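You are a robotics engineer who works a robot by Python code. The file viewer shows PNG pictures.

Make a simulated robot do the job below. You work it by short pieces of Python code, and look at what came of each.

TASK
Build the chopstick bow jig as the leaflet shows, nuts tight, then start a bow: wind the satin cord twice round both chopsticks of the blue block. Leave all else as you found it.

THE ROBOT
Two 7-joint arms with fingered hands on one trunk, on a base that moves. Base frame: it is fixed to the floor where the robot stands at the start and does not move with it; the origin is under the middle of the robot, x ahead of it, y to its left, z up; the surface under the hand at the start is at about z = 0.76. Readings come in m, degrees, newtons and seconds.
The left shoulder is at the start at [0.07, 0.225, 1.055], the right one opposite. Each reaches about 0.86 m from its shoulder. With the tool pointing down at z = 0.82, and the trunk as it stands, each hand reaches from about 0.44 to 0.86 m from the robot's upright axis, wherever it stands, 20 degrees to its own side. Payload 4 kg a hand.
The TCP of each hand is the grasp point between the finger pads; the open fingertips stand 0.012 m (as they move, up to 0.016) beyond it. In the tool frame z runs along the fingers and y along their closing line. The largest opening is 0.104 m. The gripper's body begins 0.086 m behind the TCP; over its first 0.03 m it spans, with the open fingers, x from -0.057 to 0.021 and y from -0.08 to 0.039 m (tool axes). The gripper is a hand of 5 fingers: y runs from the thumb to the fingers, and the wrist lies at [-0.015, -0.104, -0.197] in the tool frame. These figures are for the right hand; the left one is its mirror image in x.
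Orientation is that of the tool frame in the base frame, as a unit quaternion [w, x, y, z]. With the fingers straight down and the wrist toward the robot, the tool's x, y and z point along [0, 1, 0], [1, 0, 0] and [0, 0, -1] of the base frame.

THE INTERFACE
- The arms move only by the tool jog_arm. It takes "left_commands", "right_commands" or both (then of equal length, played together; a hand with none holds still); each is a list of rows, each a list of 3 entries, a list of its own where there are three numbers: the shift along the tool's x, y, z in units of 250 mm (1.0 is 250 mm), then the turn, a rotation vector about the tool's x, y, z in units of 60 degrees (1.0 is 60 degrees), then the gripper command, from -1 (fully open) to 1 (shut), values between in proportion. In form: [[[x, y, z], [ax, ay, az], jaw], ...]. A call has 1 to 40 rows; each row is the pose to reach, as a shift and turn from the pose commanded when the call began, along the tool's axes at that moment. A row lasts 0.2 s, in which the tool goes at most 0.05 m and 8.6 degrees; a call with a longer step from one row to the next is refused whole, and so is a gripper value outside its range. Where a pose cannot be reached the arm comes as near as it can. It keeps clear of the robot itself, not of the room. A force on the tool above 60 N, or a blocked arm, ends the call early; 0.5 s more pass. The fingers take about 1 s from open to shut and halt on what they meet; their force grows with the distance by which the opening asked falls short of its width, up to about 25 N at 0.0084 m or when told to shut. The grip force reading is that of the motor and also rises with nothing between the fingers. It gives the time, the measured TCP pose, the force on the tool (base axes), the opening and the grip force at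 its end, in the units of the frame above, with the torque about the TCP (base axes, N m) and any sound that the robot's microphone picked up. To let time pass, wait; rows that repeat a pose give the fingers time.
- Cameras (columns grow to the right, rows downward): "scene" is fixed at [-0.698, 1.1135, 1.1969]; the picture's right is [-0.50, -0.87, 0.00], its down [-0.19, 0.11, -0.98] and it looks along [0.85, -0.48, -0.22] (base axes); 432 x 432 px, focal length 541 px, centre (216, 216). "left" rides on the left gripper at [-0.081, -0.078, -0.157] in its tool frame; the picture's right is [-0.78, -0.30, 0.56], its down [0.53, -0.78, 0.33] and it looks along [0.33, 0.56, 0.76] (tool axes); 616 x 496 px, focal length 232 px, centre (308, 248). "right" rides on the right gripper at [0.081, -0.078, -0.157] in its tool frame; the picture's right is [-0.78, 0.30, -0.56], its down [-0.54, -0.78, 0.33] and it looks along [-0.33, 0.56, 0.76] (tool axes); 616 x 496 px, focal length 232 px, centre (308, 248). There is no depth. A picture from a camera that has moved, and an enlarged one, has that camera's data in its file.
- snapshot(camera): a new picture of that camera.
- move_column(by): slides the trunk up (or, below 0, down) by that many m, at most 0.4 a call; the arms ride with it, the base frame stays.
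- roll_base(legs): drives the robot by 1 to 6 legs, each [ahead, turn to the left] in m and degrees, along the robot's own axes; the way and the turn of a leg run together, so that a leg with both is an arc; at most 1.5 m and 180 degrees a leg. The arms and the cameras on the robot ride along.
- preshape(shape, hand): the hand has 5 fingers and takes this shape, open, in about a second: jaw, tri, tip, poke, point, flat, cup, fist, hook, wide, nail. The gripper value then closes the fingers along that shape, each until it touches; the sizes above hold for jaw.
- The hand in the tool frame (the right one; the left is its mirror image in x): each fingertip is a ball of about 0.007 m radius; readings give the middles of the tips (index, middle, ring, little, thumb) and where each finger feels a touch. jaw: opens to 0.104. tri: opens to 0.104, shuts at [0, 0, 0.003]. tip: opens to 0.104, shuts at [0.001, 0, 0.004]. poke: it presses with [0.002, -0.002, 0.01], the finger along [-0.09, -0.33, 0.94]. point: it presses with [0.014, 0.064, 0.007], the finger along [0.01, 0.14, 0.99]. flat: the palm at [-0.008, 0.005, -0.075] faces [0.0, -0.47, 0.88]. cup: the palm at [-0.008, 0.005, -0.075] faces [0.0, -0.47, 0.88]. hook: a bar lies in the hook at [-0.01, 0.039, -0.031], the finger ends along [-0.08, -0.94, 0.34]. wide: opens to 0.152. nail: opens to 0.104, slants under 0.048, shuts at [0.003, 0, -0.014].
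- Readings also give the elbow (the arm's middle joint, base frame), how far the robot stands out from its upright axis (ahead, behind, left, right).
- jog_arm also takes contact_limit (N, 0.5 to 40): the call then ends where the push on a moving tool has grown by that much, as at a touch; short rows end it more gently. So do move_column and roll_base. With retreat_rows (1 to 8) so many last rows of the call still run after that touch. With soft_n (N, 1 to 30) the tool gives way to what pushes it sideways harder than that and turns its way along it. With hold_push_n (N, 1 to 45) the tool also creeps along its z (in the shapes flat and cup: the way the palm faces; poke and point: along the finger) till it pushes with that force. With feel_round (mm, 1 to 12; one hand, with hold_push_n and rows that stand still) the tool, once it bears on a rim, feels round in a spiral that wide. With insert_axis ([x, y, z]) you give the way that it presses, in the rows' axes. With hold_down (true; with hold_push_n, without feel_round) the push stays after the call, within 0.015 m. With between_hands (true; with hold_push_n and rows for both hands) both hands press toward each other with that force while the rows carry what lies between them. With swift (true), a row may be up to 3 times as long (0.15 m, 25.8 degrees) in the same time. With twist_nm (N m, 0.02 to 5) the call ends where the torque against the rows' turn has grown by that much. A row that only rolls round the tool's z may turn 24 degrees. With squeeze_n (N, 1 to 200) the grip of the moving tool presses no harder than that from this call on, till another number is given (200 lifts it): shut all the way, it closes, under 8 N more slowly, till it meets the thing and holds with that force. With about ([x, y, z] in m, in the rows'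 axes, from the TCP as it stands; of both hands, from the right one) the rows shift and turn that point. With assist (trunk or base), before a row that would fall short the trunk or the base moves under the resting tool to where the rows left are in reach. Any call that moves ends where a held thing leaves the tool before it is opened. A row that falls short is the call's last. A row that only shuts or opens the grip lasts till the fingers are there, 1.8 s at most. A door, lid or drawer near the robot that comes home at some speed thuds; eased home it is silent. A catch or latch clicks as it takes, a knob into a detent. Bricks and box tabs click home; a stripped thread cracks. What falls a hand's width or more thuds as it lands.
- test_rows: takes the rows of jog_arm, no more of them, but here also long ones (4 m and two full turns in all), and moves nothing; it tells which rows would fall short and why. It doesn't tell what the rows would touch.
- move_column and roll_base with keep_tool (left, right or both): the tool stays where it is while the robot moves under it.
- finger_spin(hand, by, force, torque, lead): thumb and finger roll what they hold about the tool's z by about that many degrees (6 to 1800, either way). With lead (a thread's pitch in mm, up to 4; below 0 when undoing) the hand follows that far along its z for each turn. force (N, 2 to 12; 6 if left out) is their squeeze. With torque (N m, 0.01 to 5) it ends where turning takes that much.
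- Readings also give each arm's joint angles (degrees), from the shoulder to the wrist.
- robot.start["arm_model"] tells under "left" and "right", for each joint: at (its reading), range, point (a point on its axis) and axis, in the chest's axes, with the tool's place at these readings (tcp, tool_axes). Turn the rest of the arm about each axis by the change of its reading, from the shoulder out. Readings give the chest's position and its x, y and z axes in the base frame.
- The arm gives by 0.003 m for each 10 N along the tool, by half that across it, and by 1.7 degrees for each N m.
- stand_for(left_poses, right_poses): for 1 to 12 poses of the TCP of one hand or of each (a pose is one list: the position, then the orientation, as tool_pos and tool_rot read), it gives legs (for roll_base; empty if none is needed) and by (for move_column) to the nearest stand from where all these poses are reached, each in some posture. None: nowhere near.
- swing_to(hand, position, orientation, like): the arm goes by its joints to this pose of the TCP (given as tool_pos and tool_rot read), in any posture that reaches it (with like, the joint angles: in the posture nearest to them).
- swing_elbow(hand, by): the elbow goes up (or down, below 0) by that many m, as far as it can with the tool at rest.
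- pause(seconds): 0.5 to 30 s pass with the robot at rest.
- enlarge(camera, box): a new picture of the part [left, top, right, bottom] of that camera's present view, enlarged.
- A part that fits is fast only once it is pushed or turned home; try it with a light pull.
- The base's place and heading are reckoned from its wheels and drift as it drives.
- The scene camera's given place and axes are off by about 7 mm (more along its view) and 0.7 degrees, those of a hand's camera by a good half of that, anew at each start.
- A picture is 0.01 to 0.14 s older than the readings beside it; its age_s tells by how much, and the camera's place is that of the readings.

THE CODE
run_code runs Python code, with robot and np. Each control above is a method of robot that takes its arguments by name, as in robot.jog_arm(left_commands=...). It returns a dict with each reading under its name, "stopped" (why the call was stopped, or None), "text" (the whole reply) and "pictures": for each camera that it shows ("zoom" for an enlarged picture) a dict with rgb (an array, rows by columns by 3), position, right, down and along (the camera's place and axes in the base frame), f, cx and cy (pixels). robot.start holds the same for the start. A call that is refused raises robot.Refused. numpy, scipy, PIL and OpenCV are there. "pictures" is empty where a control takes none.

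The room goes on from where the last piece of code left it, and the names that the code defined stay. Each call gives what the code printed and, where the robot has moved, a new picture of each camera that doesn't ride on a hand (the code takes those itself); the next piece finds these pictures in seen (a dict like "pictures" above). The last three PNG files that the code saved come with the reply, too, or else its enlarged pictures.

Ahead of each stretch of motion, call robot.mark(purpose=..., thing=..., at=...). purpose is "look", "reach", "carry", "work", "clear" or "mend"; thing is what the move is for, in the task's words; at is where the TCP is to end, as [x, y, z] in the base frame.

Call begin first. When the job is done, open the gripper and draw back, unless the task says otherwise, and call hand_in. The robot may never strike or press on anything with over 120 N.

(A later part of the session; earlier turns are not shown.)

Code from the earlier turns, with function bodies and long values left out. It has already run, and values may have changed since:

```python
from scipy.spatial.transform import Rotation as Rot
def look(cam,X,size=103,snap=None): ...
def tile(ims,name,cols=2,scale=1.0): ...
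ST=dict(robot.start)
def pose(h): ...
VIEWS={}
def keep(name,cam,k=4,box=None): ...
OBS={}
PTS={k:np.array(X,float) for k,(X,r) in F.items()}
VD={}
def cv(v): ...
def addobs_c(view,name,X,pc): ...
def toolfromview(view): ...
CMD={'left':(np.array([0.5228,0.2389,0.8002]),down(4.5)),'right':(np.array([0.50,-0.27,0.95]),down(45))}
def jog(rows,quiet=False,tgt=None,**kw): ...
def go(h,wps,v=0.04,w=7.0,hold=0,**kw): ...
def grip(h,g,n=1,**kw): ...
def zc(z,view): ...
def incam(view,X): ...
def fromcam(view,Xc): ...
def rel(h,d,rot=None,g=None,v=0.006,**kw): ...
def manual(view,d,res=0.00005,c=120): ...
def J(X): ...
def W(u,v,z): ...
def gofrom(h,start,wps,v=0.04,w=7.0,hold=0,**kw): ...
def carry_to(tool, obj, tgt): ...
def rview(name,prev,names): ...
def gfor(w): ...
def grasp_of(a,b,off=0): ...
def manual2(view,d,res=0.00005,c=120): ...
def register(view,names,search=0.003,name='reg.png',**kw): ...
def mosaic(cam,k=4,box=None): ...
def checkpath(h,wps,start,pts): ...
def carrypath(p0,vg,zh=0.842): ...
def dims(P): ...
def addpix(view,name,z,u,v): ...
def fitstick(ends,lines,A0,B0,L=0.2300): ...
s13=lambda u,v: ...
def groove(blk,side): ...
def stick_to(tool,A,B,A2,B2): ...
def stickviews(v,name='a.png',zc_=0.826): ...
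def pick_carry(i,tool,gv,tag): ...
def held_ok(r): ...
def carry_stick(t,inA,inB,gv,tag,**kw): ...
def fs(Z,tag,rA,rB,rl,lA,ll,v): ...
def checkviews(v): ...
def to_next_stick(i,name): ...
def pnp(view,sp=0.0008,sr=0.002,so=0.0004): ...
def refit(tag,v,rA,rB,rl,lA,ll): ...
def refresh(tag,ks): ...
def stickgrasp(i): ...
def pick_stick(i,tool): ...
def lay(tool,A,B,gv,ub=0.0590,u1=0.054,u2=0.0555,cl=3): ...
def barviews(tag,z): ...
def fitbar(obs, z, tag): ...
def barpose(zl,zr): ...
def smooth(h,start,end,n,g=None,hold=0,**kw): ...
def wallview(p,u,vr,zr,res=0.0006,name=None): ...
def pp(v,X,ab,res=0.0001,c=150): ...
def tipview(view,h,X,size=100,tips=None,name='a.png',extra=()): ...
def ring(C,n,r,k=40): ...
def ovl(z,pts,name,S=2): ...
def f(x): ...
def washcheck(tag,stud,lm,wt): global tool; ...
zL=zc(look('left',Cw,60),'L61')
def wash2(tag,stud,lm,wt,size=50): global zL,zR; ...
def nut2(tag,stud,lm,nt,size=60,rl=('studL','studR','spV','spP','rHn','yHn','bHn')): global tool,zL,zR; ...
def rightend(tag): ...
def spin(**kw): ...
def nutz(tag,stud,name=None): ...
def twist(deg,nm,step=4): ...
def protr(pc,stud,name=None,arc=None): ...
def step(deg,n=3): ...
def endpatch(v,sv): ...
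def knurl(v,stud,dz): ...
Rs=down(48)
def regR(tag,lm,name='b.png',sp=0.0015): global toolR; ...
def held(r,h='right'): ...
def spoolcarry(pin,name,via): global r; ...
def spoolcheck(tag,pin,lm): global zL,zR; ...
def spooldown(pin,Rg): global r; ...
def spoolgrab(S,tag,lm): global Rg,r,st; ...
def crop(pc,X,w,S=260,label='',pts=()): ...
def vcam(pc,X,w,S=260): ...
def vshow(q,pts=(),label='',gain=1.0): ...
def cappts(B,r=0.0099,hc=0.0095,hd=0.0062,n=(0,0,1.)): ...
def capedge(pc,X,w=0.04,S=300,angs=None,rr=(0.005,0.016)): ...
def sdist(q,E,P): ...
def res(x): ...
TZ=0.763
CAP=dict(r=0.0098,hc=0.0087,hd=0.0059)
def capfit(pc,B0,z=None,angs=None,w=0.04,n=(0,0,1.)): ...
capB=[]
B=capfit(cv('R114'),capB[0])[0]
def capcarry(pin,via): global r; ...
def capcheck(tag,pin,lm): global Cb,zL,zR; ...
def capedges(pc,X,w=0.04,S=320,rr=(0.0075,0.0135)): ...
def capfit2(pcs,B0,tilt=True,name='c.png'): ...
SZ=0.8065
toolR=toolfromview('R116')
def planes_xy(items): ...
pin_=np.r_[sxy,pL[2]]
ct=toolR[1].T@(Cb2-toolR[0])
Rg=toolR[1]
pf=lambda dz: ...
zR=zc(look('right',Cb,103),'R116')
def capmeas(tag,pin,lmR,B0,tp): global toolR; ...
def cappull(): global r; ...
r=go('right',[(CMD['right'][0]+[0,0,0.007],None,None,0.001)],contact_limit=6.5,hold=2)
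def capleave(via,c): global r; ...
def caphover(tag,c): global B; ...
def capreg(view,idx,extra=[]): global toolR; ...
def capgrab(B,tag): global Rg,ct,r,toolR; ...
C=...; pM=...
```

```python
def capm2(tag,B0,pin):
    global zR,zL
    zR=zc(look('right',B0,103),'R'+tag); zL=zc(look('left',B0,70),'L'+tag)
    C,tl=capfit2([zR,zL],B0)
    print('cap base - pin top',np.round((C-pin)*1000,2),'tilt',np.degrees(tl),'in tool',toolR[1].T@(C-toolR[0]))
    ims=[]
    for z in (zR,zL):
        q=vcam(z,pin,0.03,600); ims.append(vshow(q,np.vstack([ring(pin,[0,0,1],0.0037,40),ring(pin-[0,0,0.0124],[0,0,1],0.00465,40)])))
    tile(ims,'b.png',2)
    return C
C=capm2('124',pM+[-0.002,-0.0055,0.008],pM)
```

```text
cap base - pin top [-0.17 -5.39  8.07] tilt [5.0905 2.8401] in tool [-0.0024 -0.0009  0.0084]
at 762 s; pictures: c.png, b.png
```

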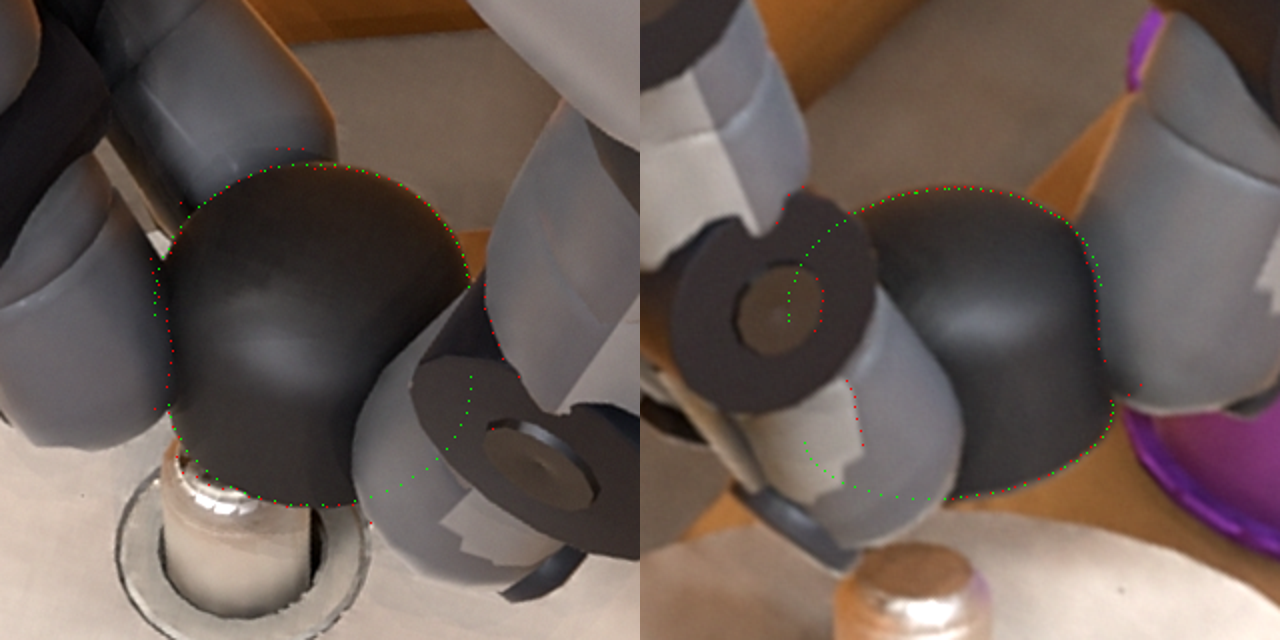

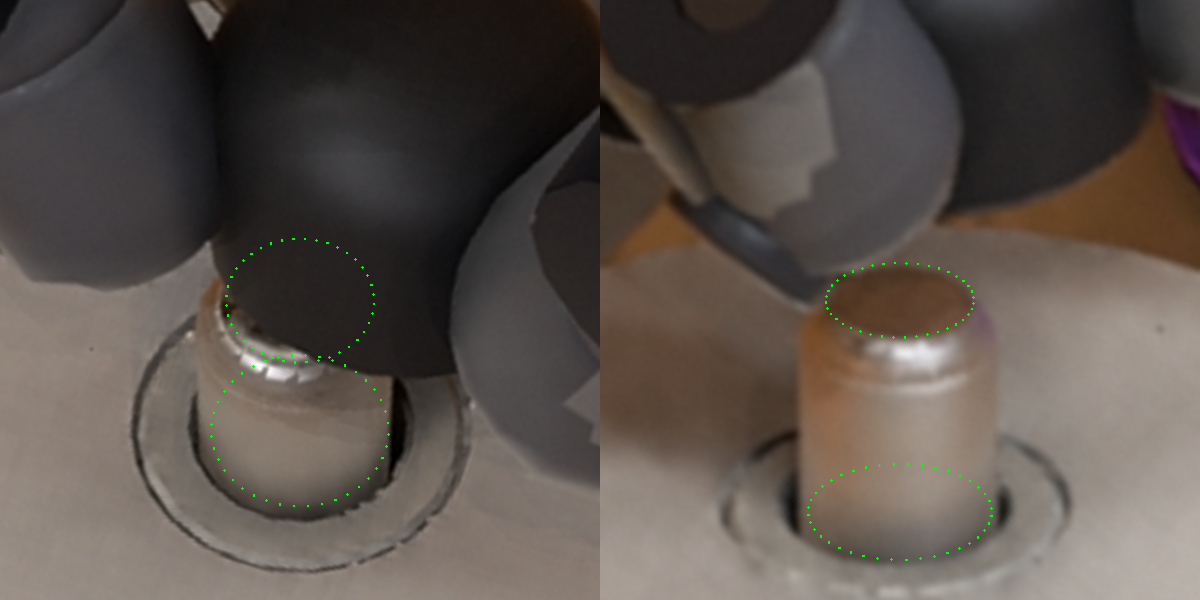

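```python
pM=pM+[0.0001,0.00025,0]
def capalign(C,tl,pin,dz=0.003):
    global r,ct,Rg
    n=np.array([np.radians(tl[0]),np.radians(tl[1]),1]); n/=np.linalg.norm(n)
    ax=np.cross(n,[0,0,1]); Rc=Rot.from_rotvec(ax).as_matrix()
    ct=toolR[1].T@(C-toolR[0]); Rg=Rc@toolR[1]
    r=gofrom('right',toolR,[(pin+[0,0,dz+0.002]-Rg@ct,Rg,None,0.003),(pin+[0,0,dz]-Rg@ct,Rg,None,0.002)],w=3.0,contact_limit=4)
capalign(C,(5.1,2.8),pM)
C=capmeas('125',pM,['rHf','yHf','bHf','yHn'],pM+[0,0,0.003],'tW'); C=capm2('125',C,pM)
```

```text
t=763.0 right: pos [0.7522 0.0062 0.83  ] yaw 47.60 z [ 0.0908  0.0461 -0.9948] F [0.0, -0.4, 0.0] T [-0.01, 0.02, -0.02] w 0.0115 g 6.3 stop None
    right_touch: [[0.0058, 0.0056, 0.0029], [-0.0069, 0.0065, 0.0034], -, -, [0.0004, -0.0114, 0.002]] | right joints allow a turn about the tool's z of: [120.0, -50.0]
    meas-cmd mm [-0.8 -0.7  1.6] deg [-0.08  0.07 -0.33]
R125 vd [ 1.43  0.87  1.3   0.5  -0.39 -0.53] res {'rHf': 0.1, 'yHf': 0.1}
R125 vd [1.77 0.63 0.96 2.4  1.48 0.25] res {'rHf': 0.7, 'yHf': 0.9, 'tW': 0.7}
L125 vd [ 0.93 -1.07 -0.63 -0.96 -0.54  0.53] res {'rHn': 1.2, 'yHn': 0.4, 'yHf': 0.1, 'studL': 0.6}
cap base - pin top [0.46 1.65 3.57] tilt [0.658  0.0115] in tool [-0.0021 -0.0009  0.008 ]
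cap base - pin top [0.39 1.7  3.63] tilt [ 0.7865 -0.2188] in tool [-0.002  -0.0009  0.0079]
at 763 s; pictures: scene, c.png, b.png
```

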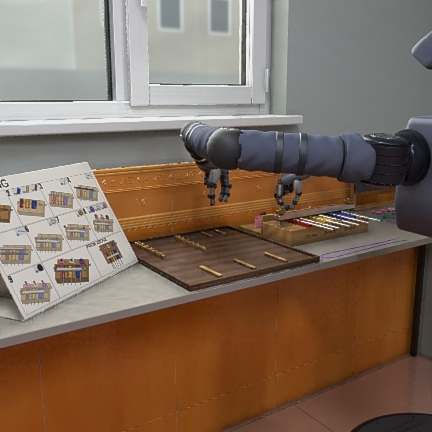

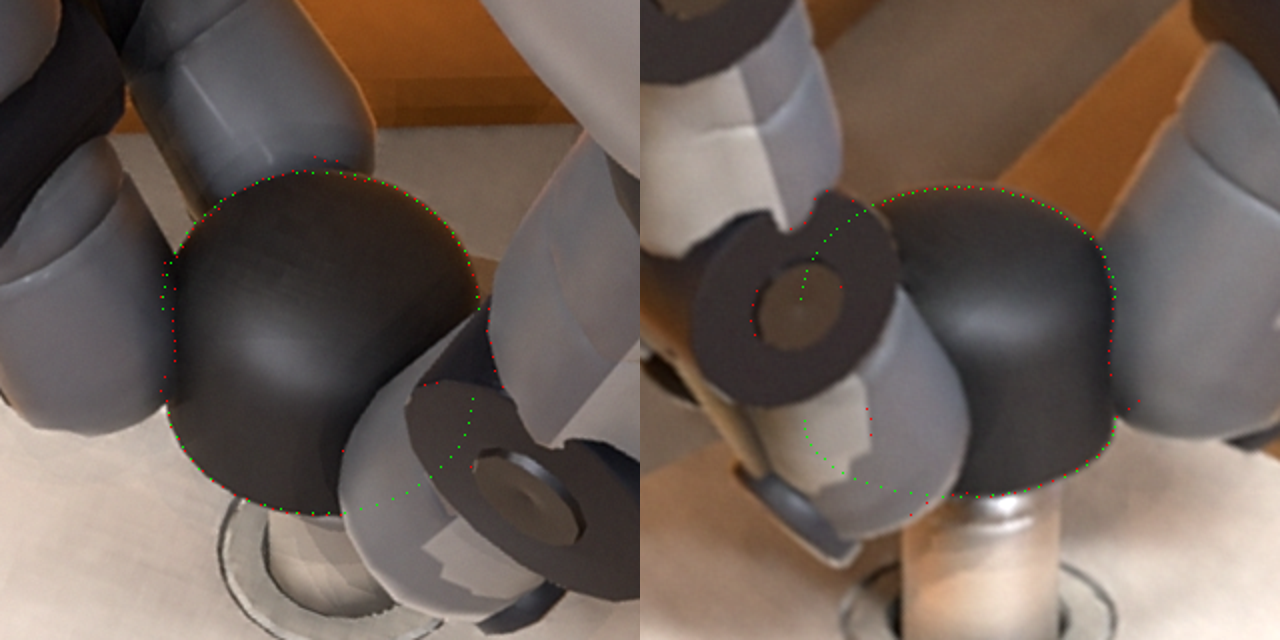

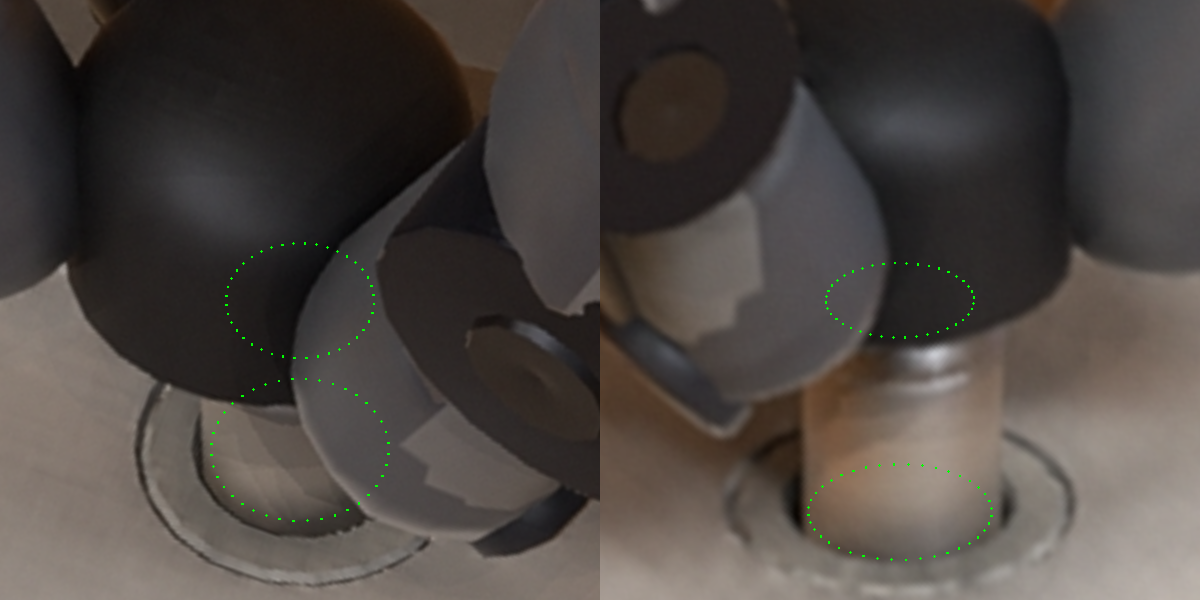

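```python
def capdown(C,pin):
    global r
    d=pin-C; p=CMD['right'][0]
    r=go('right',[(p+[d[0],d[1],d[2]+0.0012],None,None,0.0012),(p+[d[0],d[1],d[2]-0.007],None,None,0.0015)],contact_limit=3.5,squeeze_n=16)
    return r
def cappush(F,n,sq):
    global r
    p0=pose('right')[0]; ax=CMD['right'][1].T@np.array([0,0,-1.])
    r=jog({'right':[[[0,0,0],[0,0,0],1.0]]*n},hold_push_n=F,squeeze_n=sq,insert_axis=[float(a) for a in ax])
    print('sank',np.round((pose('right')[0]-p0)*1000,1),r.get('heard'))
p0=pose('right')[0]
capdown(C,pM); print((pose('right')[0]-p0)*1000)
C=capmeas('126',pM,['rHf','yHf','bHf','yHn'],pM+[0,0,(C[2]-pM[2])+pose('right')[0][2]-p0[2]],'tW')
```

```text
t=765.3 right: pos [0.7511 0.0056 0.8202] yaw 47.60 z [ 0.0893  0.0424 -0.9951] F [1.0, -0.6, 0.1] T [0.0, -0.01, -0.01] w 0.0101 g 11.0 stop None
    right_touch: [[0.0055, 0.0046, 0.0037], [-0.0069, 0.008, 0.0032], -, -, [0.0, -0.0108, 0.0017]] | right joints allow a turn about the tool's z of: [120.0, -50.0]
    meas-cmd mm [-1.5  0.4  2.4] deg [-0.29  0.15 -0.34]
[-1.1 -0.6 -9.8]
R126 vd [ 0.81  0.8   1.18  0.4  -0.23 -0.04] res {'rHf': 0.1, 'yHf': 0.0}
R126 vd [1.1  0.63 0.95 1.83 1.57 0.46] res {'rHf': 0.5, 'yHf': 0.6, 'tW': 0.5}
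L126 vd [ 0.98 -1.12 -0.66 -0.99 -0.54  0.55] res {'rHn': 1.1, 'yHn': 0.4, 'yHf': 0.2, 'studL': 0.6}
cap base - pin top [-0.5  -0.05 -6.78] tilt [-0.6871 -0.2512] in tool [-0.0022 -0.0007  0.0075]
at 765 s; pictures: scene, c.png
```

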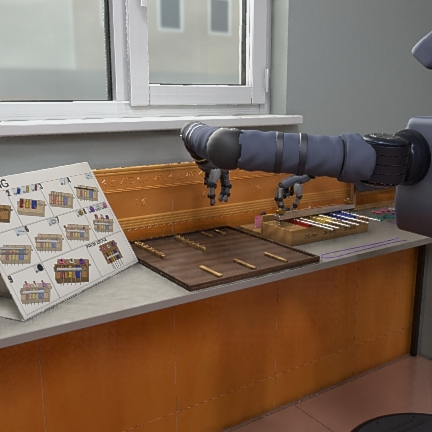

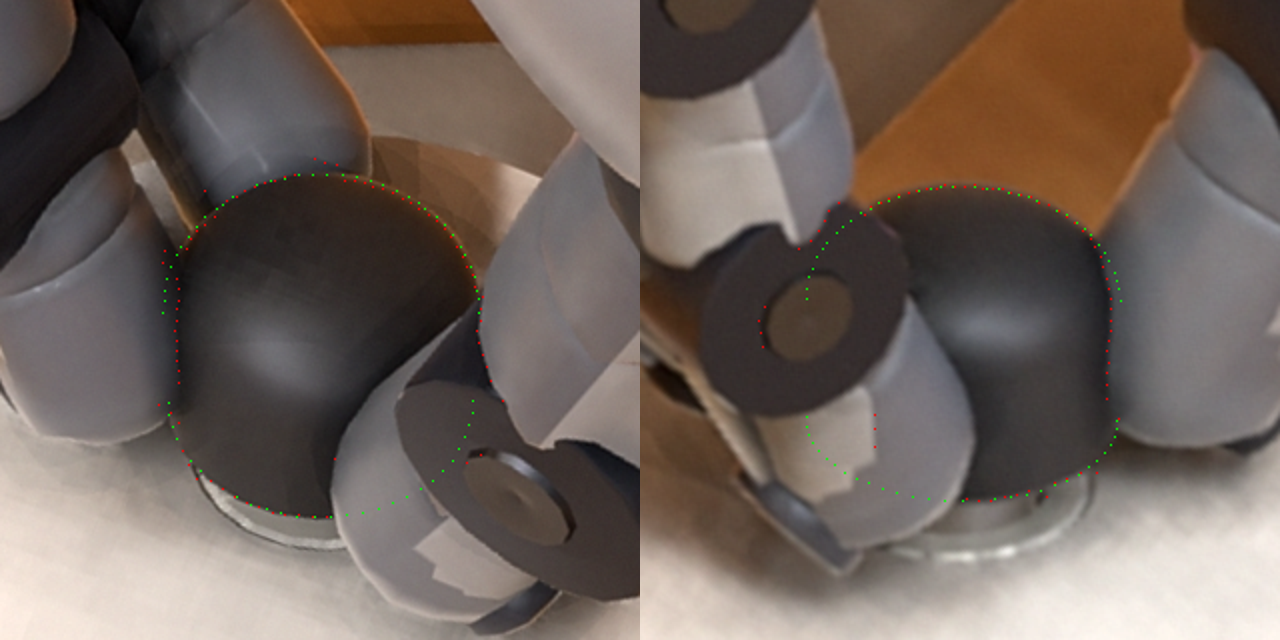

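```python
robot.mark(purpose='work',thing='cap',at=[0.751,0.0056,0.818])
cappush(12,7,25)
def cappull():
    global r
    p0=pose('right')[0]; f0=r['right_ft_force'][2]
    r=go('right',[(CMD['right'][0]+[0,0,0.017],None,None,0.002)],contact_limit=f0+2.0,squeeze_n=10)
    print('rise mm',np.round((pose('right')[0]-p0)*1000,1),r.get('heard'))
if r.get('heard'):
    cappull()
C=capmeas('127',pM,['rHf','yHf','bHf','yHn'],pM+[0,0,-0.008],'tW')
```

```text
t=766.8 right: pos [0.7499 0.0045 0.8167] yaw 47.61 z [ 0.0941  0.0491 -0.9944] F [-2.9, -1.7, 11.7] T [-0.09, 0.06, -0.01] w 0.0093 g 25.0 stop None
    left_mean force: [0.17, 0.11, -0.05] | right_mean force: [-1.07, -1.23, 9.05] | right_touch: [[0.0061, 0.0052, 0.0024], [-0.006, 0.0095, 0.0033], -, -, [-0.0013, -0.0099, 0.0033]] | right joints allow a turn about the tool's z of: [120.0, -50.0]
    meas-cmd mm [0. 0. 0.] deg [0. 0. 0.]
sank [-1.2 -1.1 -3.5] None
R127 vd [ 0.11 -0.15  0.52 -0.07 -0.06  0.72] res {'rHf': 0.1, 'yHf': 0.1}
R127 vd [ 0.41 -0.39  0.21  1.94  1.53  1.72] res {'rHf': 0.6, 'yHf': 0.8, 'tW': 0.8}
L127 vd [ 0.97  0.86 -0.3  -0.61  0.19 -0.41] res {'rHn': 1.1, 'yHn': 0.7, 'yHf': 0.3, 'studL': 0.3}
cap base - pin top [-0.25 -0.64 -7.46] tilt [-0.073  10.9481] in tool [-0.0036 -0.0007  0.0062]
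at 767 s; pictures: scene, c.png
```

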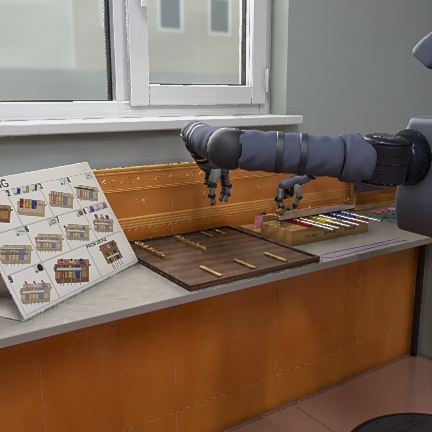

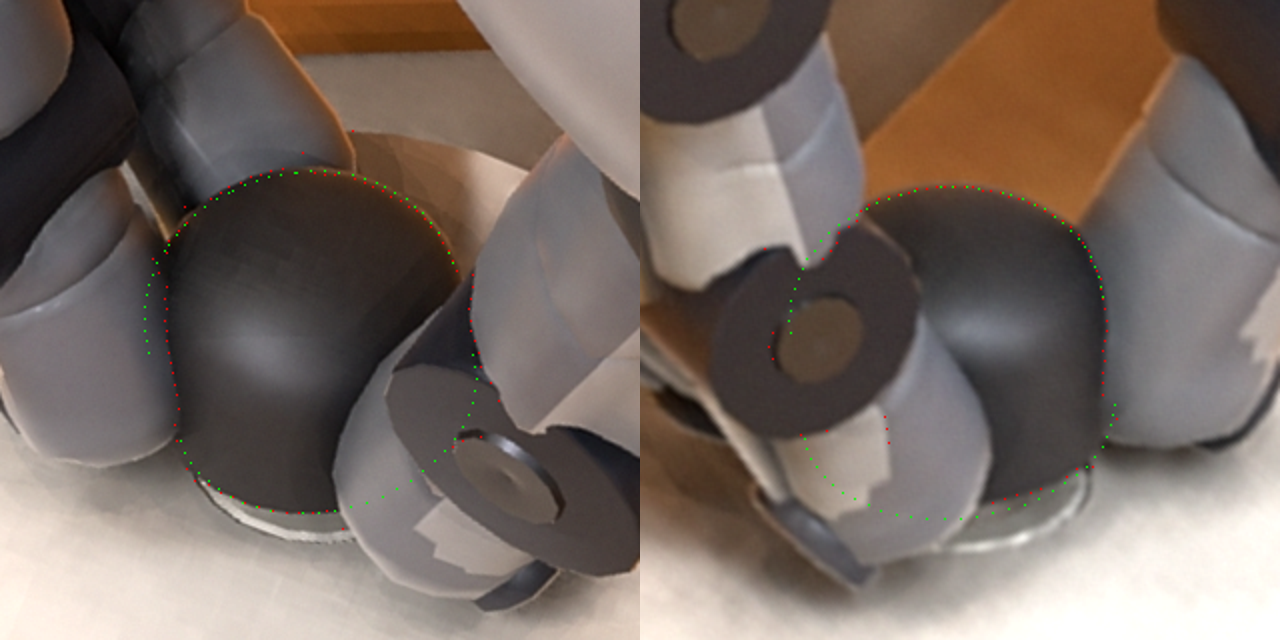

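```python
p0=pose('right')[0]; Rc=CMD['right'][1]; ax=Rc.T@np.array([0,0,-1.]); d=Rc.T@np.array([-0.001,-0.0008,0])/0.25
r=jog({'right':[[[float(a) for a in d],[0,0,0],1.0]]*6},hold_push_n=15,squeeze_n=22,insert_axis=[float(a) for a in ax])
print('sank',np.round((pose('right')[0]-p0)*1000,1),r.get('heard'))
if r.get('heard'):
    cappull()
C=capmeas('128',pM,['rHf','yHf','bHf','yHn'],pM+[0,0,-0.008],'tW')
```

```text
t=768.5 right: pos [0.7497 0.0051 0.8165] yaw 47.72 z [ 0.0959  0.0485 -0.9942] F [0.9, -1.3, 13.5] T [-0.12, 0.08, 0.05] w 0.0096 g 21.5 stop None
    left_mean force: [-0.17, -0.09, -0.03] | right_mean force: [1.18, -1.74, 14.37] | right_touch: [[0.0052, 0.0054, 0.0029], [-0.0078, 0.0075, 0.0014], -, -, [-0.0005, -0.0097, 0.0038]] | right joints allow a turn about the tool's z of: [120.0, -50.0]
    meas-cmd mm [0. 0. 0.] deg [0. 0. 0.]
sank [-0.2  0.6 -0.2] None
R128 vd [ 1.15 -0.07  1.04 -0.05 -0.35  0.99] res {'rHf': 0.2, 'yHf': 0.2}
R128 vd [ 1.5  -0.15  0.91  0.75  2.06  0.99] res {'rHf': 0.4, 'yHf': 0.6, 'tW': 0.5}
L128 vd [ 0.9   0.79 -0.26 -0.5   0.14 -0.2 ] res {'rHn': 1.0, 'yHn': 0.7, 'yHf': 0.3, 'studL': 0.3}
cap base - pin top [ 0.54 -0.34 -7.46] tilt [-4.7564  4.8211] in tool [-0.0036  0.0014  0.0065]
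at 769 s; pictures: scene, c.png
```

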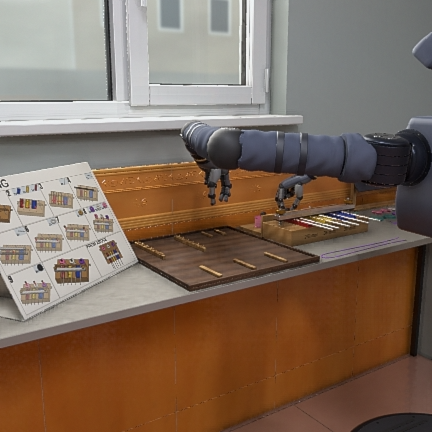

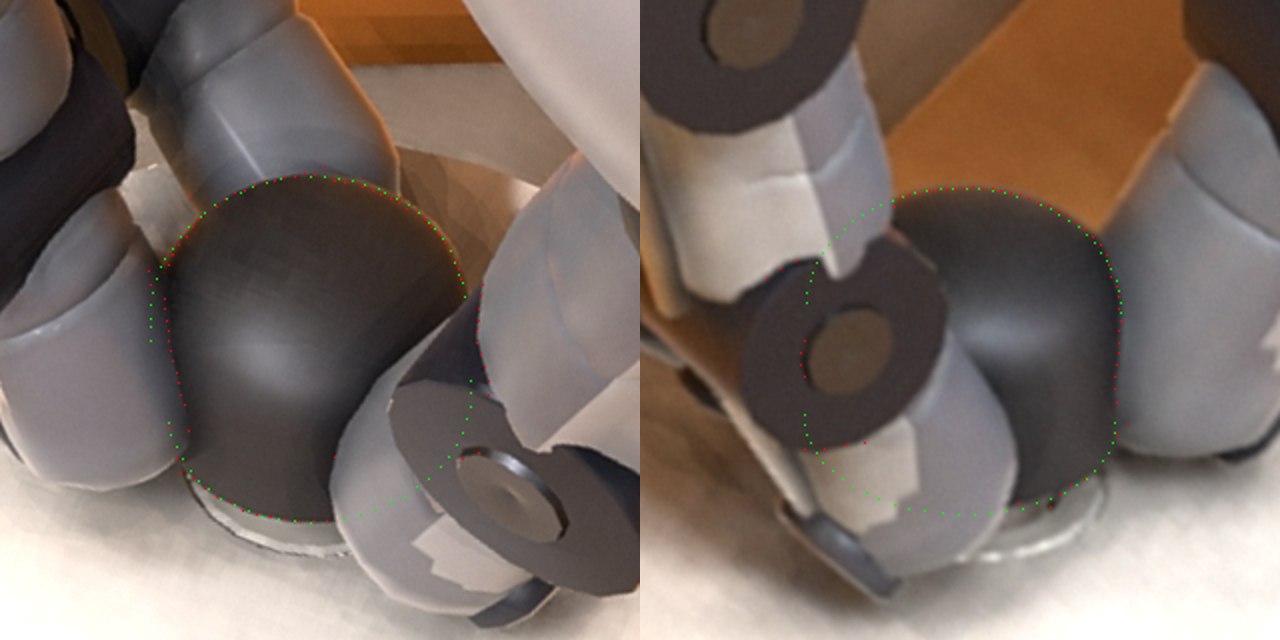

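```python
robot.mark(purpose='mend',thing='cap',at=[float(pM[0]),float(pM[1]),0.835])
f0=r['right_ft_force'][2]
r=go('right',[(CMD['right'][0]+[0,0,0.014],None,None,0.003)],contact_limit=f0-3,squeeze_n=10)
r=grip('right',gfor(0.03))
off=toolR[0]-VIEWS['R128']['tool'][0]; print(off)
top=np.array([pM[0],pM[1],0.8455])-off
r=go('right',[(CMD['right'][0]+[0,0,0.012],None,None,0.008),(top,Rs,None,0.008)])
r=grip('right',gfor(0.002),squeeze_n=6)
print(ST['right_fingertips'])
C=capmeas('129',pM,['rHf','yHf','bHf','yHn'],pM+[0,0,-0.007],'tW')
tips=np.array(ST['right_fingertips'])[[0,1,4]]; print((toolR[0]+tips@toolR[1].T-pM)*1000)
```

```text
t=770.2 right: pos [0.7504 0.0046 0.8202] yaw 47.50 z [ 0.0901  0.0442 -0.995 ] F [2.7, -0.3, -0.8] T [0.01, -0.03, 0.01] w 0.009 g 9.6 stop None
    right_touch: [[0.0056, 0.0067, 0.0029], [-0.0063, 0.0093, 0.0031], -, -, [0.0021, -0.0089, 0.0021]] | right joints allow a turn about the tool's z of: [120.0, -50.0]
    meas-cmd mm [  0.7  -0.5 -10.3] deg [-0.23  0.35 -0.22]
t=771.7 right: pos [0.7489 0.0062 0.8182] yaw 47.50 z [ 0.0901  0.0442 -0.995 ] F [-0.7, -0.1, 0.6] T [0.02, -0.02, -0.01] w 0.0321 g 0.0 stop None
    left_mean force: [-0.16, -0.03, 0.04] | right_mean force: [1.05, -0.13, -0.22] | right joints allow a turn about the tool's z of: [120.0, -50.0]
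    meas-cmd mm [ -0.8   1.1 -12.3] deg [-0.23  0.35 -0.22]
[0.0005 0.0002 0.0011]
t=773.0 right: pos [0.7547 0.0043 0.8346] yaw 48.06 z [-0.0059 -0.0042 -1.    ] F [1.2, -0.2, -0.7] T [-0.03, 0.01, 0.01] w 0.0321 g 0.1 stop None
    right joints allow a turn about the tool's z of: [110.0, -40.0]
    meas-cmd mm [ 1.3 -0.  -9.8] deg [-0.24  0.34  0.06]
t=774.7 right: pos [0.7549 0.0044 0.8348] yaw 48.06 z [-0.004  -0.0049 -1.    ] F [0.5, -0.2, -0.5] T [0.01, -0.04, 0.05] w 0.0058 g 0.0 stop None
    left_mean force: [-0.17, 0.3, 0.07] | right_mean force: [0.11, -0.16, -0.07] | right joints allow a turn about the tool's z of: [110.0, -40.0]
    meas-cmd mm [ 1.5  0.1 -9.6] deg [-0.28  0.23  0.06]
[[0.0071, 0.009, 0.0033], [-0.0097, 0.0068, 0.0033], [-0.025, -0.0065, -0.0553], [-0.0366, -0.0078, -0.063], [0.0003, -0.0073, 0.0017]]
R129 vd [ 0.59 -1.04  1.14  1.24  0.1   1.42] res {'rHf': 0.4, 'yHf': 0.7, 'bHf': 0.3}
R129 vd [-0.18 -1.27  1.22  2.31 -4.56  0.75] res {'rHf': 1.2, 'yHf': 0.4, 'bHf': 2.2, 'tW': 6.5}
L129 vd [ 0.01  0.54 -0.37 -0.34  0.12 -0.74] res {'rHn': 0.9, 'yHn': 0.6, 'yHf': 0.1, 'studL': 0.3}
cap base - pin top [ 0.02 -0.06 -6.95] tilt [-3.4483 -0.3336] in tool [0.0004 0.0001 0.0235]
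[[ 0.927  11.11   13.2361]
 [11.9777 -1.7337 13.293 ]
 [-4.8795 -5.5654 14.8813]]
at 775 s; pictures: scene, c.png
```

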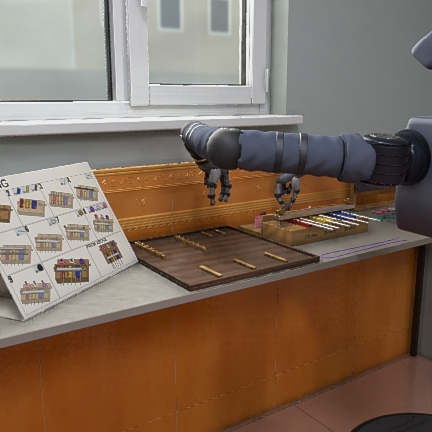

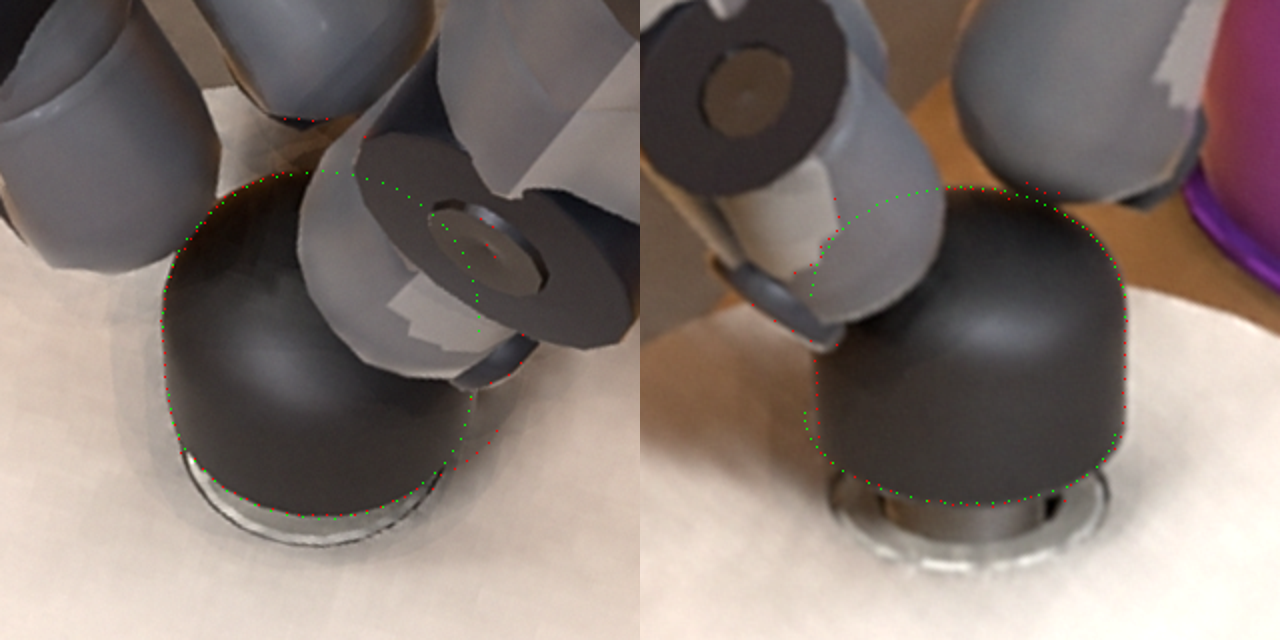

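```python
CMD['right']=pose('right')
robot.mark(purpose='work',thing='cap',at=[float(pM[0]),float(pM[1]),0.828])
p0=pose('right')[0]; Rc=CMD['right'][1]; d=Rc.T@np.array([-0.002,-0.001,0])/0.25
r=jog({'right':[[[float(a) for a in d],[0,0,0],1.0]]*10},hold_push_n=14,squeeze_n=12)
print('sank',np.round((pose('right')[0]-p0)*1000,1),r.get('heard'))
C=capmeas('130',pM,['rHf','yHf','bHf','yHn'],pM+[0,0,-0.008],'tW')
```

```text
t=776.9 right: pos [0.753  0.0037 0.833 ] yaw 48.06 z [ 0.0089  0.0009 -1.    ] F [4.1, -0.2, 13.5] T [-0.04, -0.03, 0.0] w 0.0 g 4.9 stop None
    left_mean force: [-0.1, 0.01, -0.16] | right_mean force: [3.8, 0.38, 11.62] | right_touch: [-, [-0.0053, 0.0012, 0.0102], -, -, [0.0026, -0.0048, 0.0091]] | right joints allow a turn about the tool's z of: [110.0, -40.0] | heard: snap
    meas-cmd mm [0. 0. 0.] deg [0. 0. 0.]
sank [-1.9 -0.7 -1.8] snap
R130 vd [ 1.17  0.2  -0.92  1.1  -0.14 -0.85] res {'rHf': 0.5, 'yHf': 0.7, 'bHf': 0.2}
R130 vd [ 0.45 -0.01 -0.86  2.09 -4.55 -1.44] res {'rHf': 0.7, 'yHf': 0.9, 'bHf': 2.0, 'tW': 6.7}
L130 vd [ 1.6  -0.56 -0.48 -1.41 -1.06 -0.15] res {'rHn': 1.2, 'yHn': 0.3, 'yHf': 0.4, 'studL': 0.5}
cap base - pin top [ 0.1  -0.15 -8.25] tilt [-1.7866  2.1958] in tool [0.0002 0.0004 0.0229]
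at 777 s; pictures: scene, c.png
```

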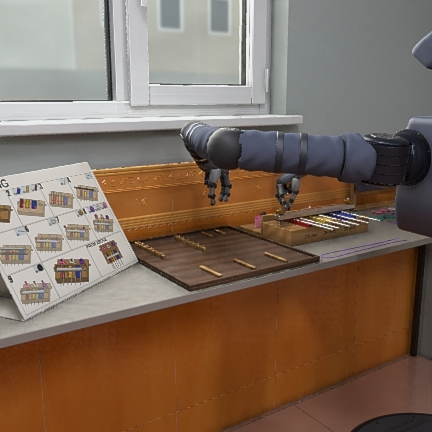

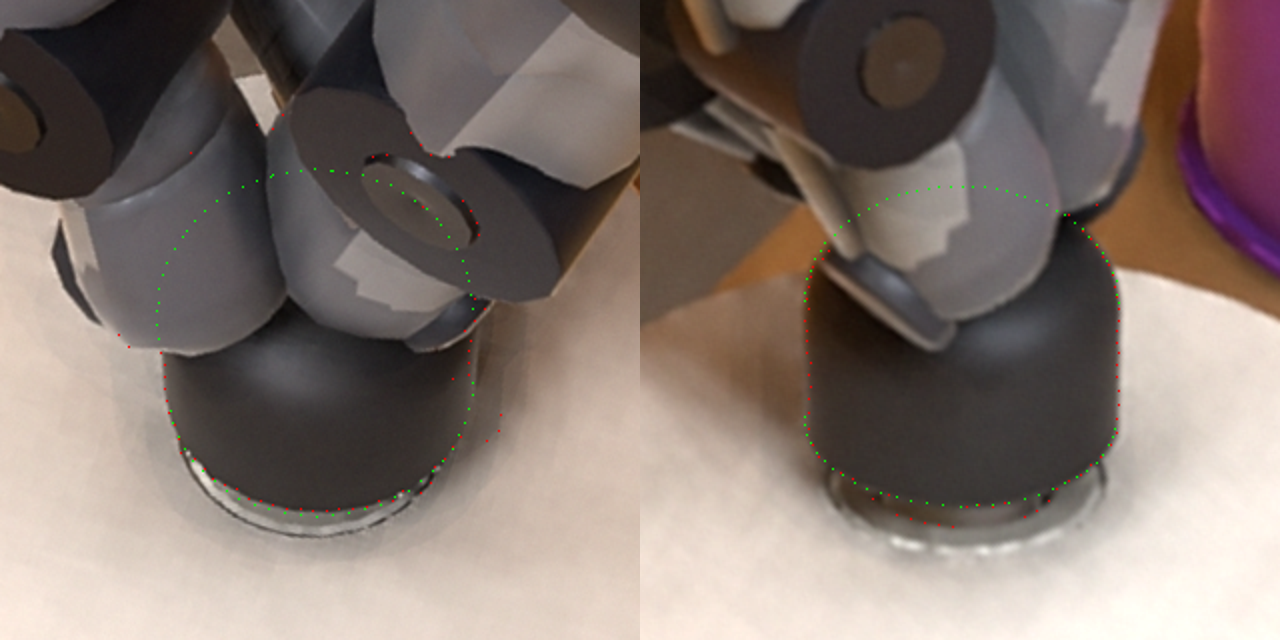

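```python
p=pose('right')[0]; CMD['right']=(p-[0,0,0.009],Rs)
robot.mark(purpose='clear',thing='cap',at=[float(p[0]),float(p[1]),float(p[2]+0.02)])
r=go('right',[(p+[0,0,0.022],None,None,0.012)])
CMD['right']=pose('right')
c=capB[2]
robot.mark(purpose='reach',thing='cap',at=[float(c[0]),float(c[1]),TZ+0.011])
r=go('right',[((0.725,-0.06,0.888),Rs,gfor(0.01),0.04),((0.62,-0.2,0.905),None,gfor(0.025),0.045),((0.51,-0.29,0.86),None,gfor(0.033),0.045),(c+[0.012,0.006,0.06],None,gfor(0.033),0.04),(c+[0.001,0,0.033],Rs,gfor(0.033),0.015)])
keep('R131','right'); capreg('R131',[2])
tipview('R131','right',c+[0,0,0.015],160,extra=cappts(c,**CAP)[::4])
```

```text
t=778.2 right: pos [0.7515 0.0027 0.8535] yaw 48.06 z [-0.0014 -0.0037 -1.    ] F [0.5, 0.1, -0.4] T [0.01, -0.01, 0.05] w 0.0 g 11.2 stop None
    right joints allow a turn about the tool's z of: [110.0, -40.0]
    meas-cmd mm [-1.5 -1.  -1.5] deg [-0.21  0.08  0.06]
t=781.5 right: pos [ 0.4431 -0.3158  0.7954] yaw 48.16 z [-0.007  -0.0016 -1.    ] F [0.6, 0.7, -0.2] T [-0.01, 0.03, 0.0] w 0.0338 g 0.1 stop None
    right joints allow a turn about the tool's z of: [40.0, -190.0]
    meas-cmd mm [-0.  -0.  -0.6] deg [-0.09  0.4   0.16]
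2 [0.5233 0.4862 0.    ] 0.44230755000079824
R131 vd [-0.35 -0.44 -0.21 -0.16  0.17 -0.1 ] res {'cap2': 0.0}
toolR [ 0.4429 -0.3154  0.7962] [ 0.4431 -0.3158  0.7954]
at 781 s; pictures: scene, a.png
```

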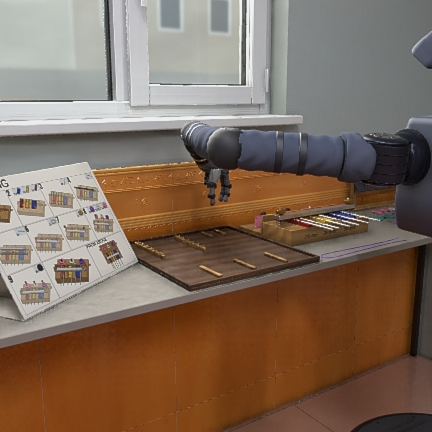

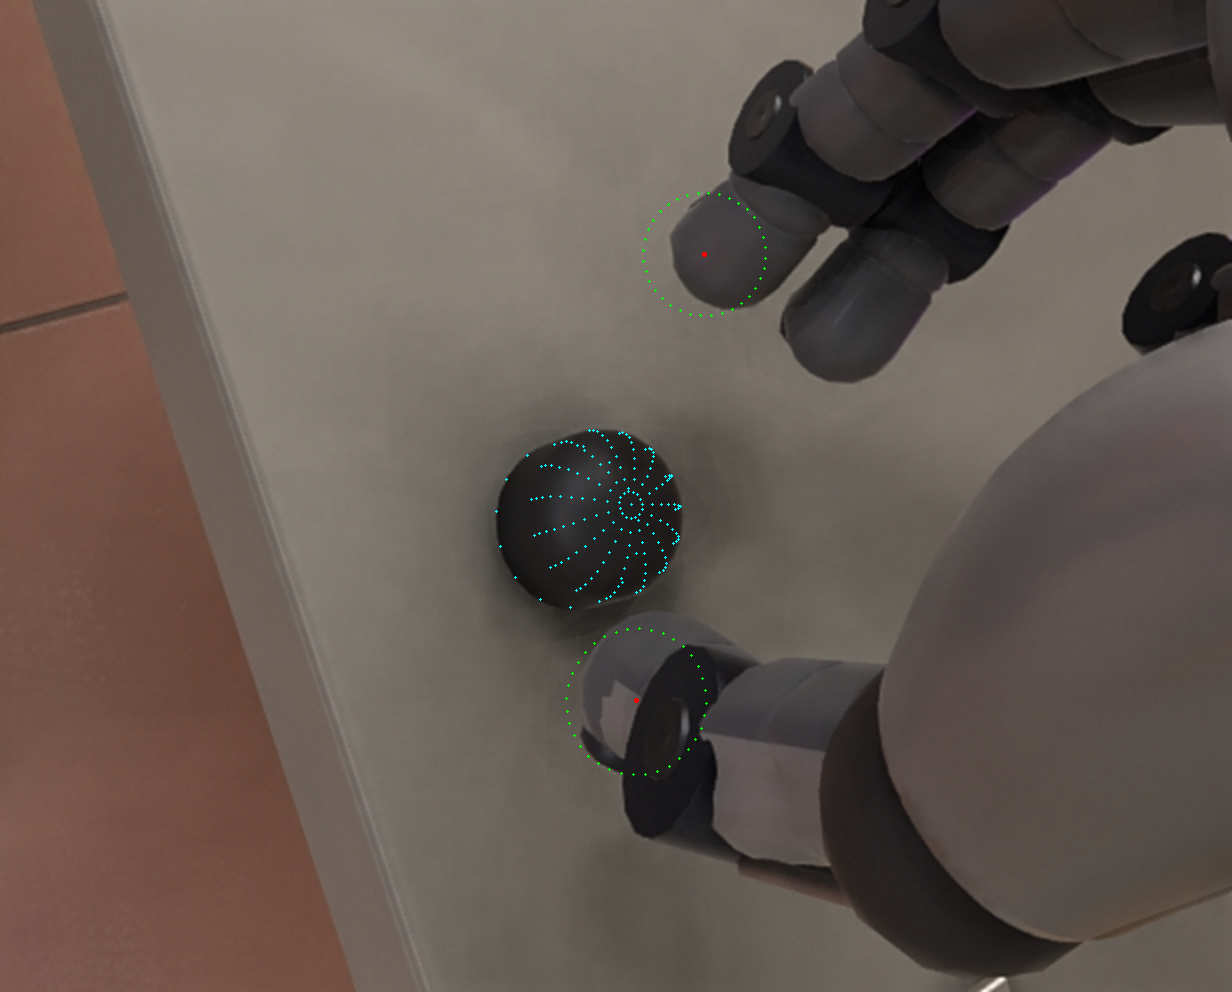

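```python
B=capB[2]
tg=B+[0,0,0.0100]+Rs@np.array([0,0.0005,0]); off=toolR[0]-pose('right')[0]
r=gofrom('right',toolR,[(tg+[0,0,0.016],Rs,None,0.008),(tg+[0,0,0.004],Rs,None,0.005),(tg,Rs,None,0.002)],contact_limit=2)
print(pose('right')[0]+off-tg)
r=grip('right',1.0,n=1,squeeze_n=7.5)
toolR=(pose('right')[0]+off,pose('right')[1]); Rg=toolR[1]; ct=np.array([0.0,0.0005,0.009])
if held(r):
    pR=np.r_[PTS['pinR'][:2]+[0.0003,0.0],0.8189]; PTS['tV']=np.r_[pR[:2],SZ]
    capcarry(pR,[((0.48,-0.305,0.83),None,None,0.035),((0.62,-0.26,0.89),None,None,0.045),((0.73,-0.175,0.88),None,None,0.045)])
    C=capmeas('132',pR,['bHf','yHf','bHn','studR'],None,'tV'); C=capm2('132',C,pR)
```

```text
t=783.1 right: pos [ 0.442  -0.3155  0.7725] yaw 47.95 z [ 0.0033  0.003  -1.    ] F [-0.2, 0.6, 0.2] T [0.01, -0.02, 0.02] w 0.0338 g 0.0 stop None
    right joints allow a turn about the tool's z of: [50.0, -190.0]
    meas-cmd mm [-0.8  0.2 -0.3] deg [0.03 0.17 0.04]
[-0.0006  0.0003  0.0003]
t=784.4 right: pos [ 0.4421 -0.3154  0.7728] yaw 48.06 z [ 0.0052  0.0023 -1.    ] F [0.0, 0.1, 0.4] T [0.03, -0.01, 0.0] w 0.013 g 5.0 stop None
    left_mean force: [0.07, 0.06, -0.21] | right_mean force: [0.1, -0.03, -0.05] | right_touch: [[0.006, 0.0088, 0.0034], [-0.0041, 0.0066, 0.0044], -, -, [0.0015, -0.0105, 0.0026]] | right joints allow a turn about the tool's z of: [50.0, -190.0]
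    meas-cmd mm [-0.7  0.3 -0. ] deg [-0.01  0.07  0.14]
t=788.2 right: pos [ 0.763  -0.1013  0.8326] yaw 48.06 z [ 0.0059  0.0042 -1.    ] F [-0.5, 0.4, 0.3] T [0.02, 0.0, 0.03] w 0.0128 g 7.3 stop None
    right_touch: [[0.0064, 0.0087, 0.0025], [-0.0041, 0.0084, 0.0025], -, -, [0.0005, -0.0093, 0.0033]] | right joints allow a turn about the tool's z of: [130.0, -40.0]
    meas-cmd mm [ 0.   0.9 -2. ] deg [0.09 0.03 0.14]
[[0.0064, 0.0087, 0.0025], [-0.0041, 0.0084, 0.0025], None, None, [0.0005, -0.0093, 0.0033]]
R132 vd [ 1.    1.02 -0.21  0.14 -0.34  0.77] res {'bHf': 0.1, 'yHf': 0.1}
R132 vd [ 1.06  0.85 -0.6   1.79 -0.45  1.95] res {'bHf': 1.1, 'yHf': 0.6, 'tV': 1.1}
L132 vd [ 1.33  0.1  -0.11 -0.6  -0.14  0.36] res {'rHn': 0.7, 'yHn': 0.4, 'yHf': 0.2, 'studL': 0.3}
cap base - pin top [1.46 1.05 6.08] tilt [-0.1672  1.3806] in tool [0.0006 0.0013 0.0086]
cap base - pin top [1.46 1.06 6.09] tilt [-0.1794  1.4076] in tool [0.0006 0.0013 0.0086]
at 788 s; pictures: scene, c.png, b.png
```

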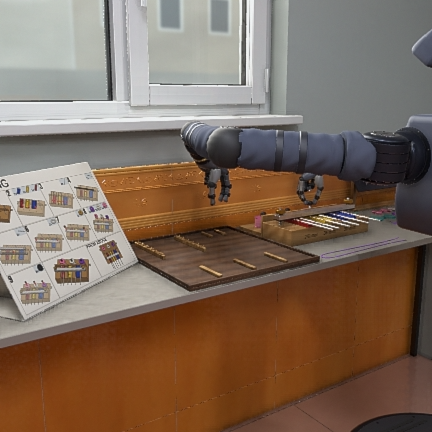

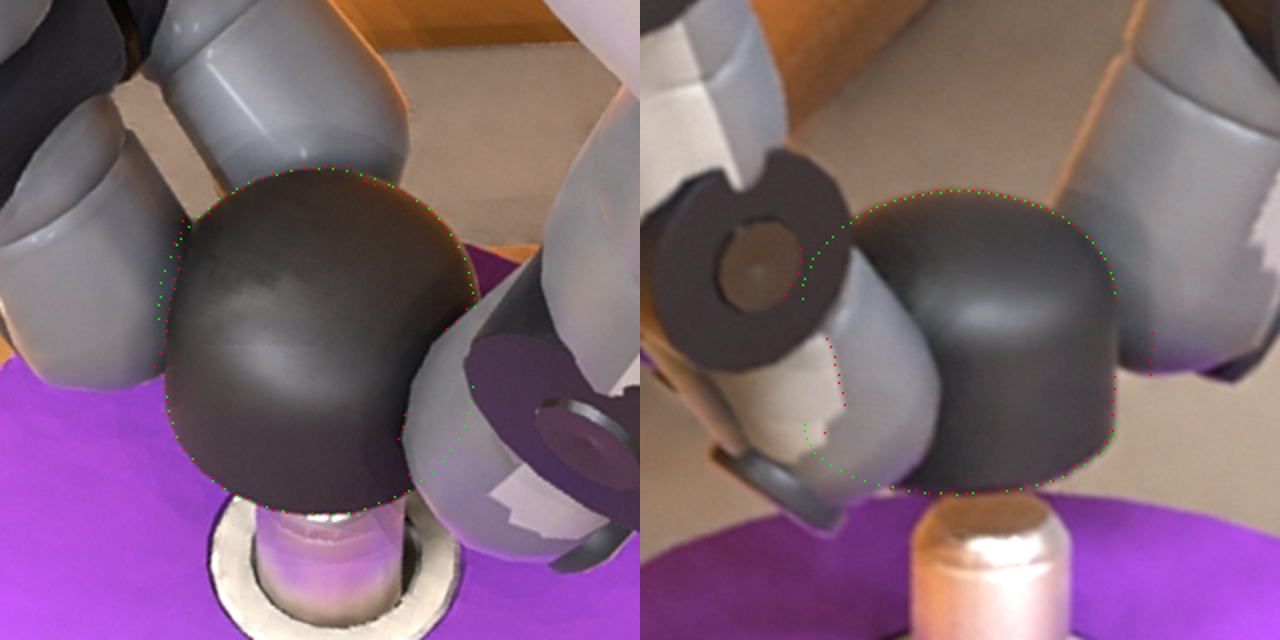

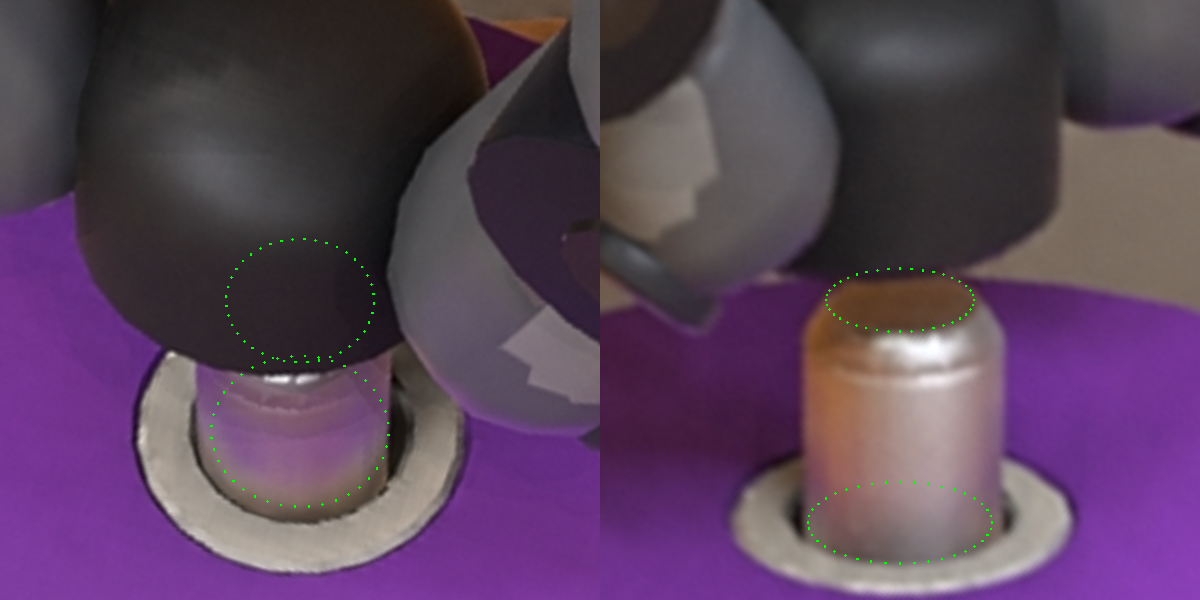

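```python
pR=pR+[-0.0002,0.0003,0]
p0=pose('right')[0]
capdown(C,pR); print((pose('right')[0]-p0)*1000)
C=capmeas('133',pR,['bHf','yHf','bHn','studR'],pR+[0,0,(C[2]-pR[2])+pose('right')[0][2]-p0[2]],'tV')
```

```text
t=791.0 right: pos [ 0.7607 -0.1013  0.8218] yaw 48.06 z [ 0.0059  0.0042 -1.    ] F [-1.6, -0.4, 0.4] T [-0.03, 0.03, -0.05] w 0.0112 g 11.3 stop None
    right_touch: [[0.0059, 0.0076, 0.0029], [-0.0066, 0.0073, 0.0025], -, -, [0.0, -0.0103, 0.0032]] | right joints allow a turn about the tool's z of: [130.0, -40.0]
    meas-cmd mm [-0.6  1.7  0.3] deg [0.09 0.03 0.14]
[ -2.3   0.  -10.8]
R133 vd [ 1.78  0.67  0.34  0.15 -0.49  0.61] res {'bHf': 0.1, 'yHf': 0.1}
R133 vd [ 1.78  0.57  0.1   1.22 -0.87  1.44] res {'bHf': 0.7, 'yHf': 0.4, 'tV': 0.7}
L133 vd [ 1.55  0.3  -0.13 -0.57 -0.06  0.46] res {'rHn': 0.8, 'yHn': 0.5, 'yHf': 0.3, 'studL': 0.3}
cap base - pin top [ 0.09 -0.01 -5.5 ] tilt [ 1.8644 -0.0058] in tool [0.0006 0.0009 0.0082]
at 791 s; pictures: scene, c.png
```

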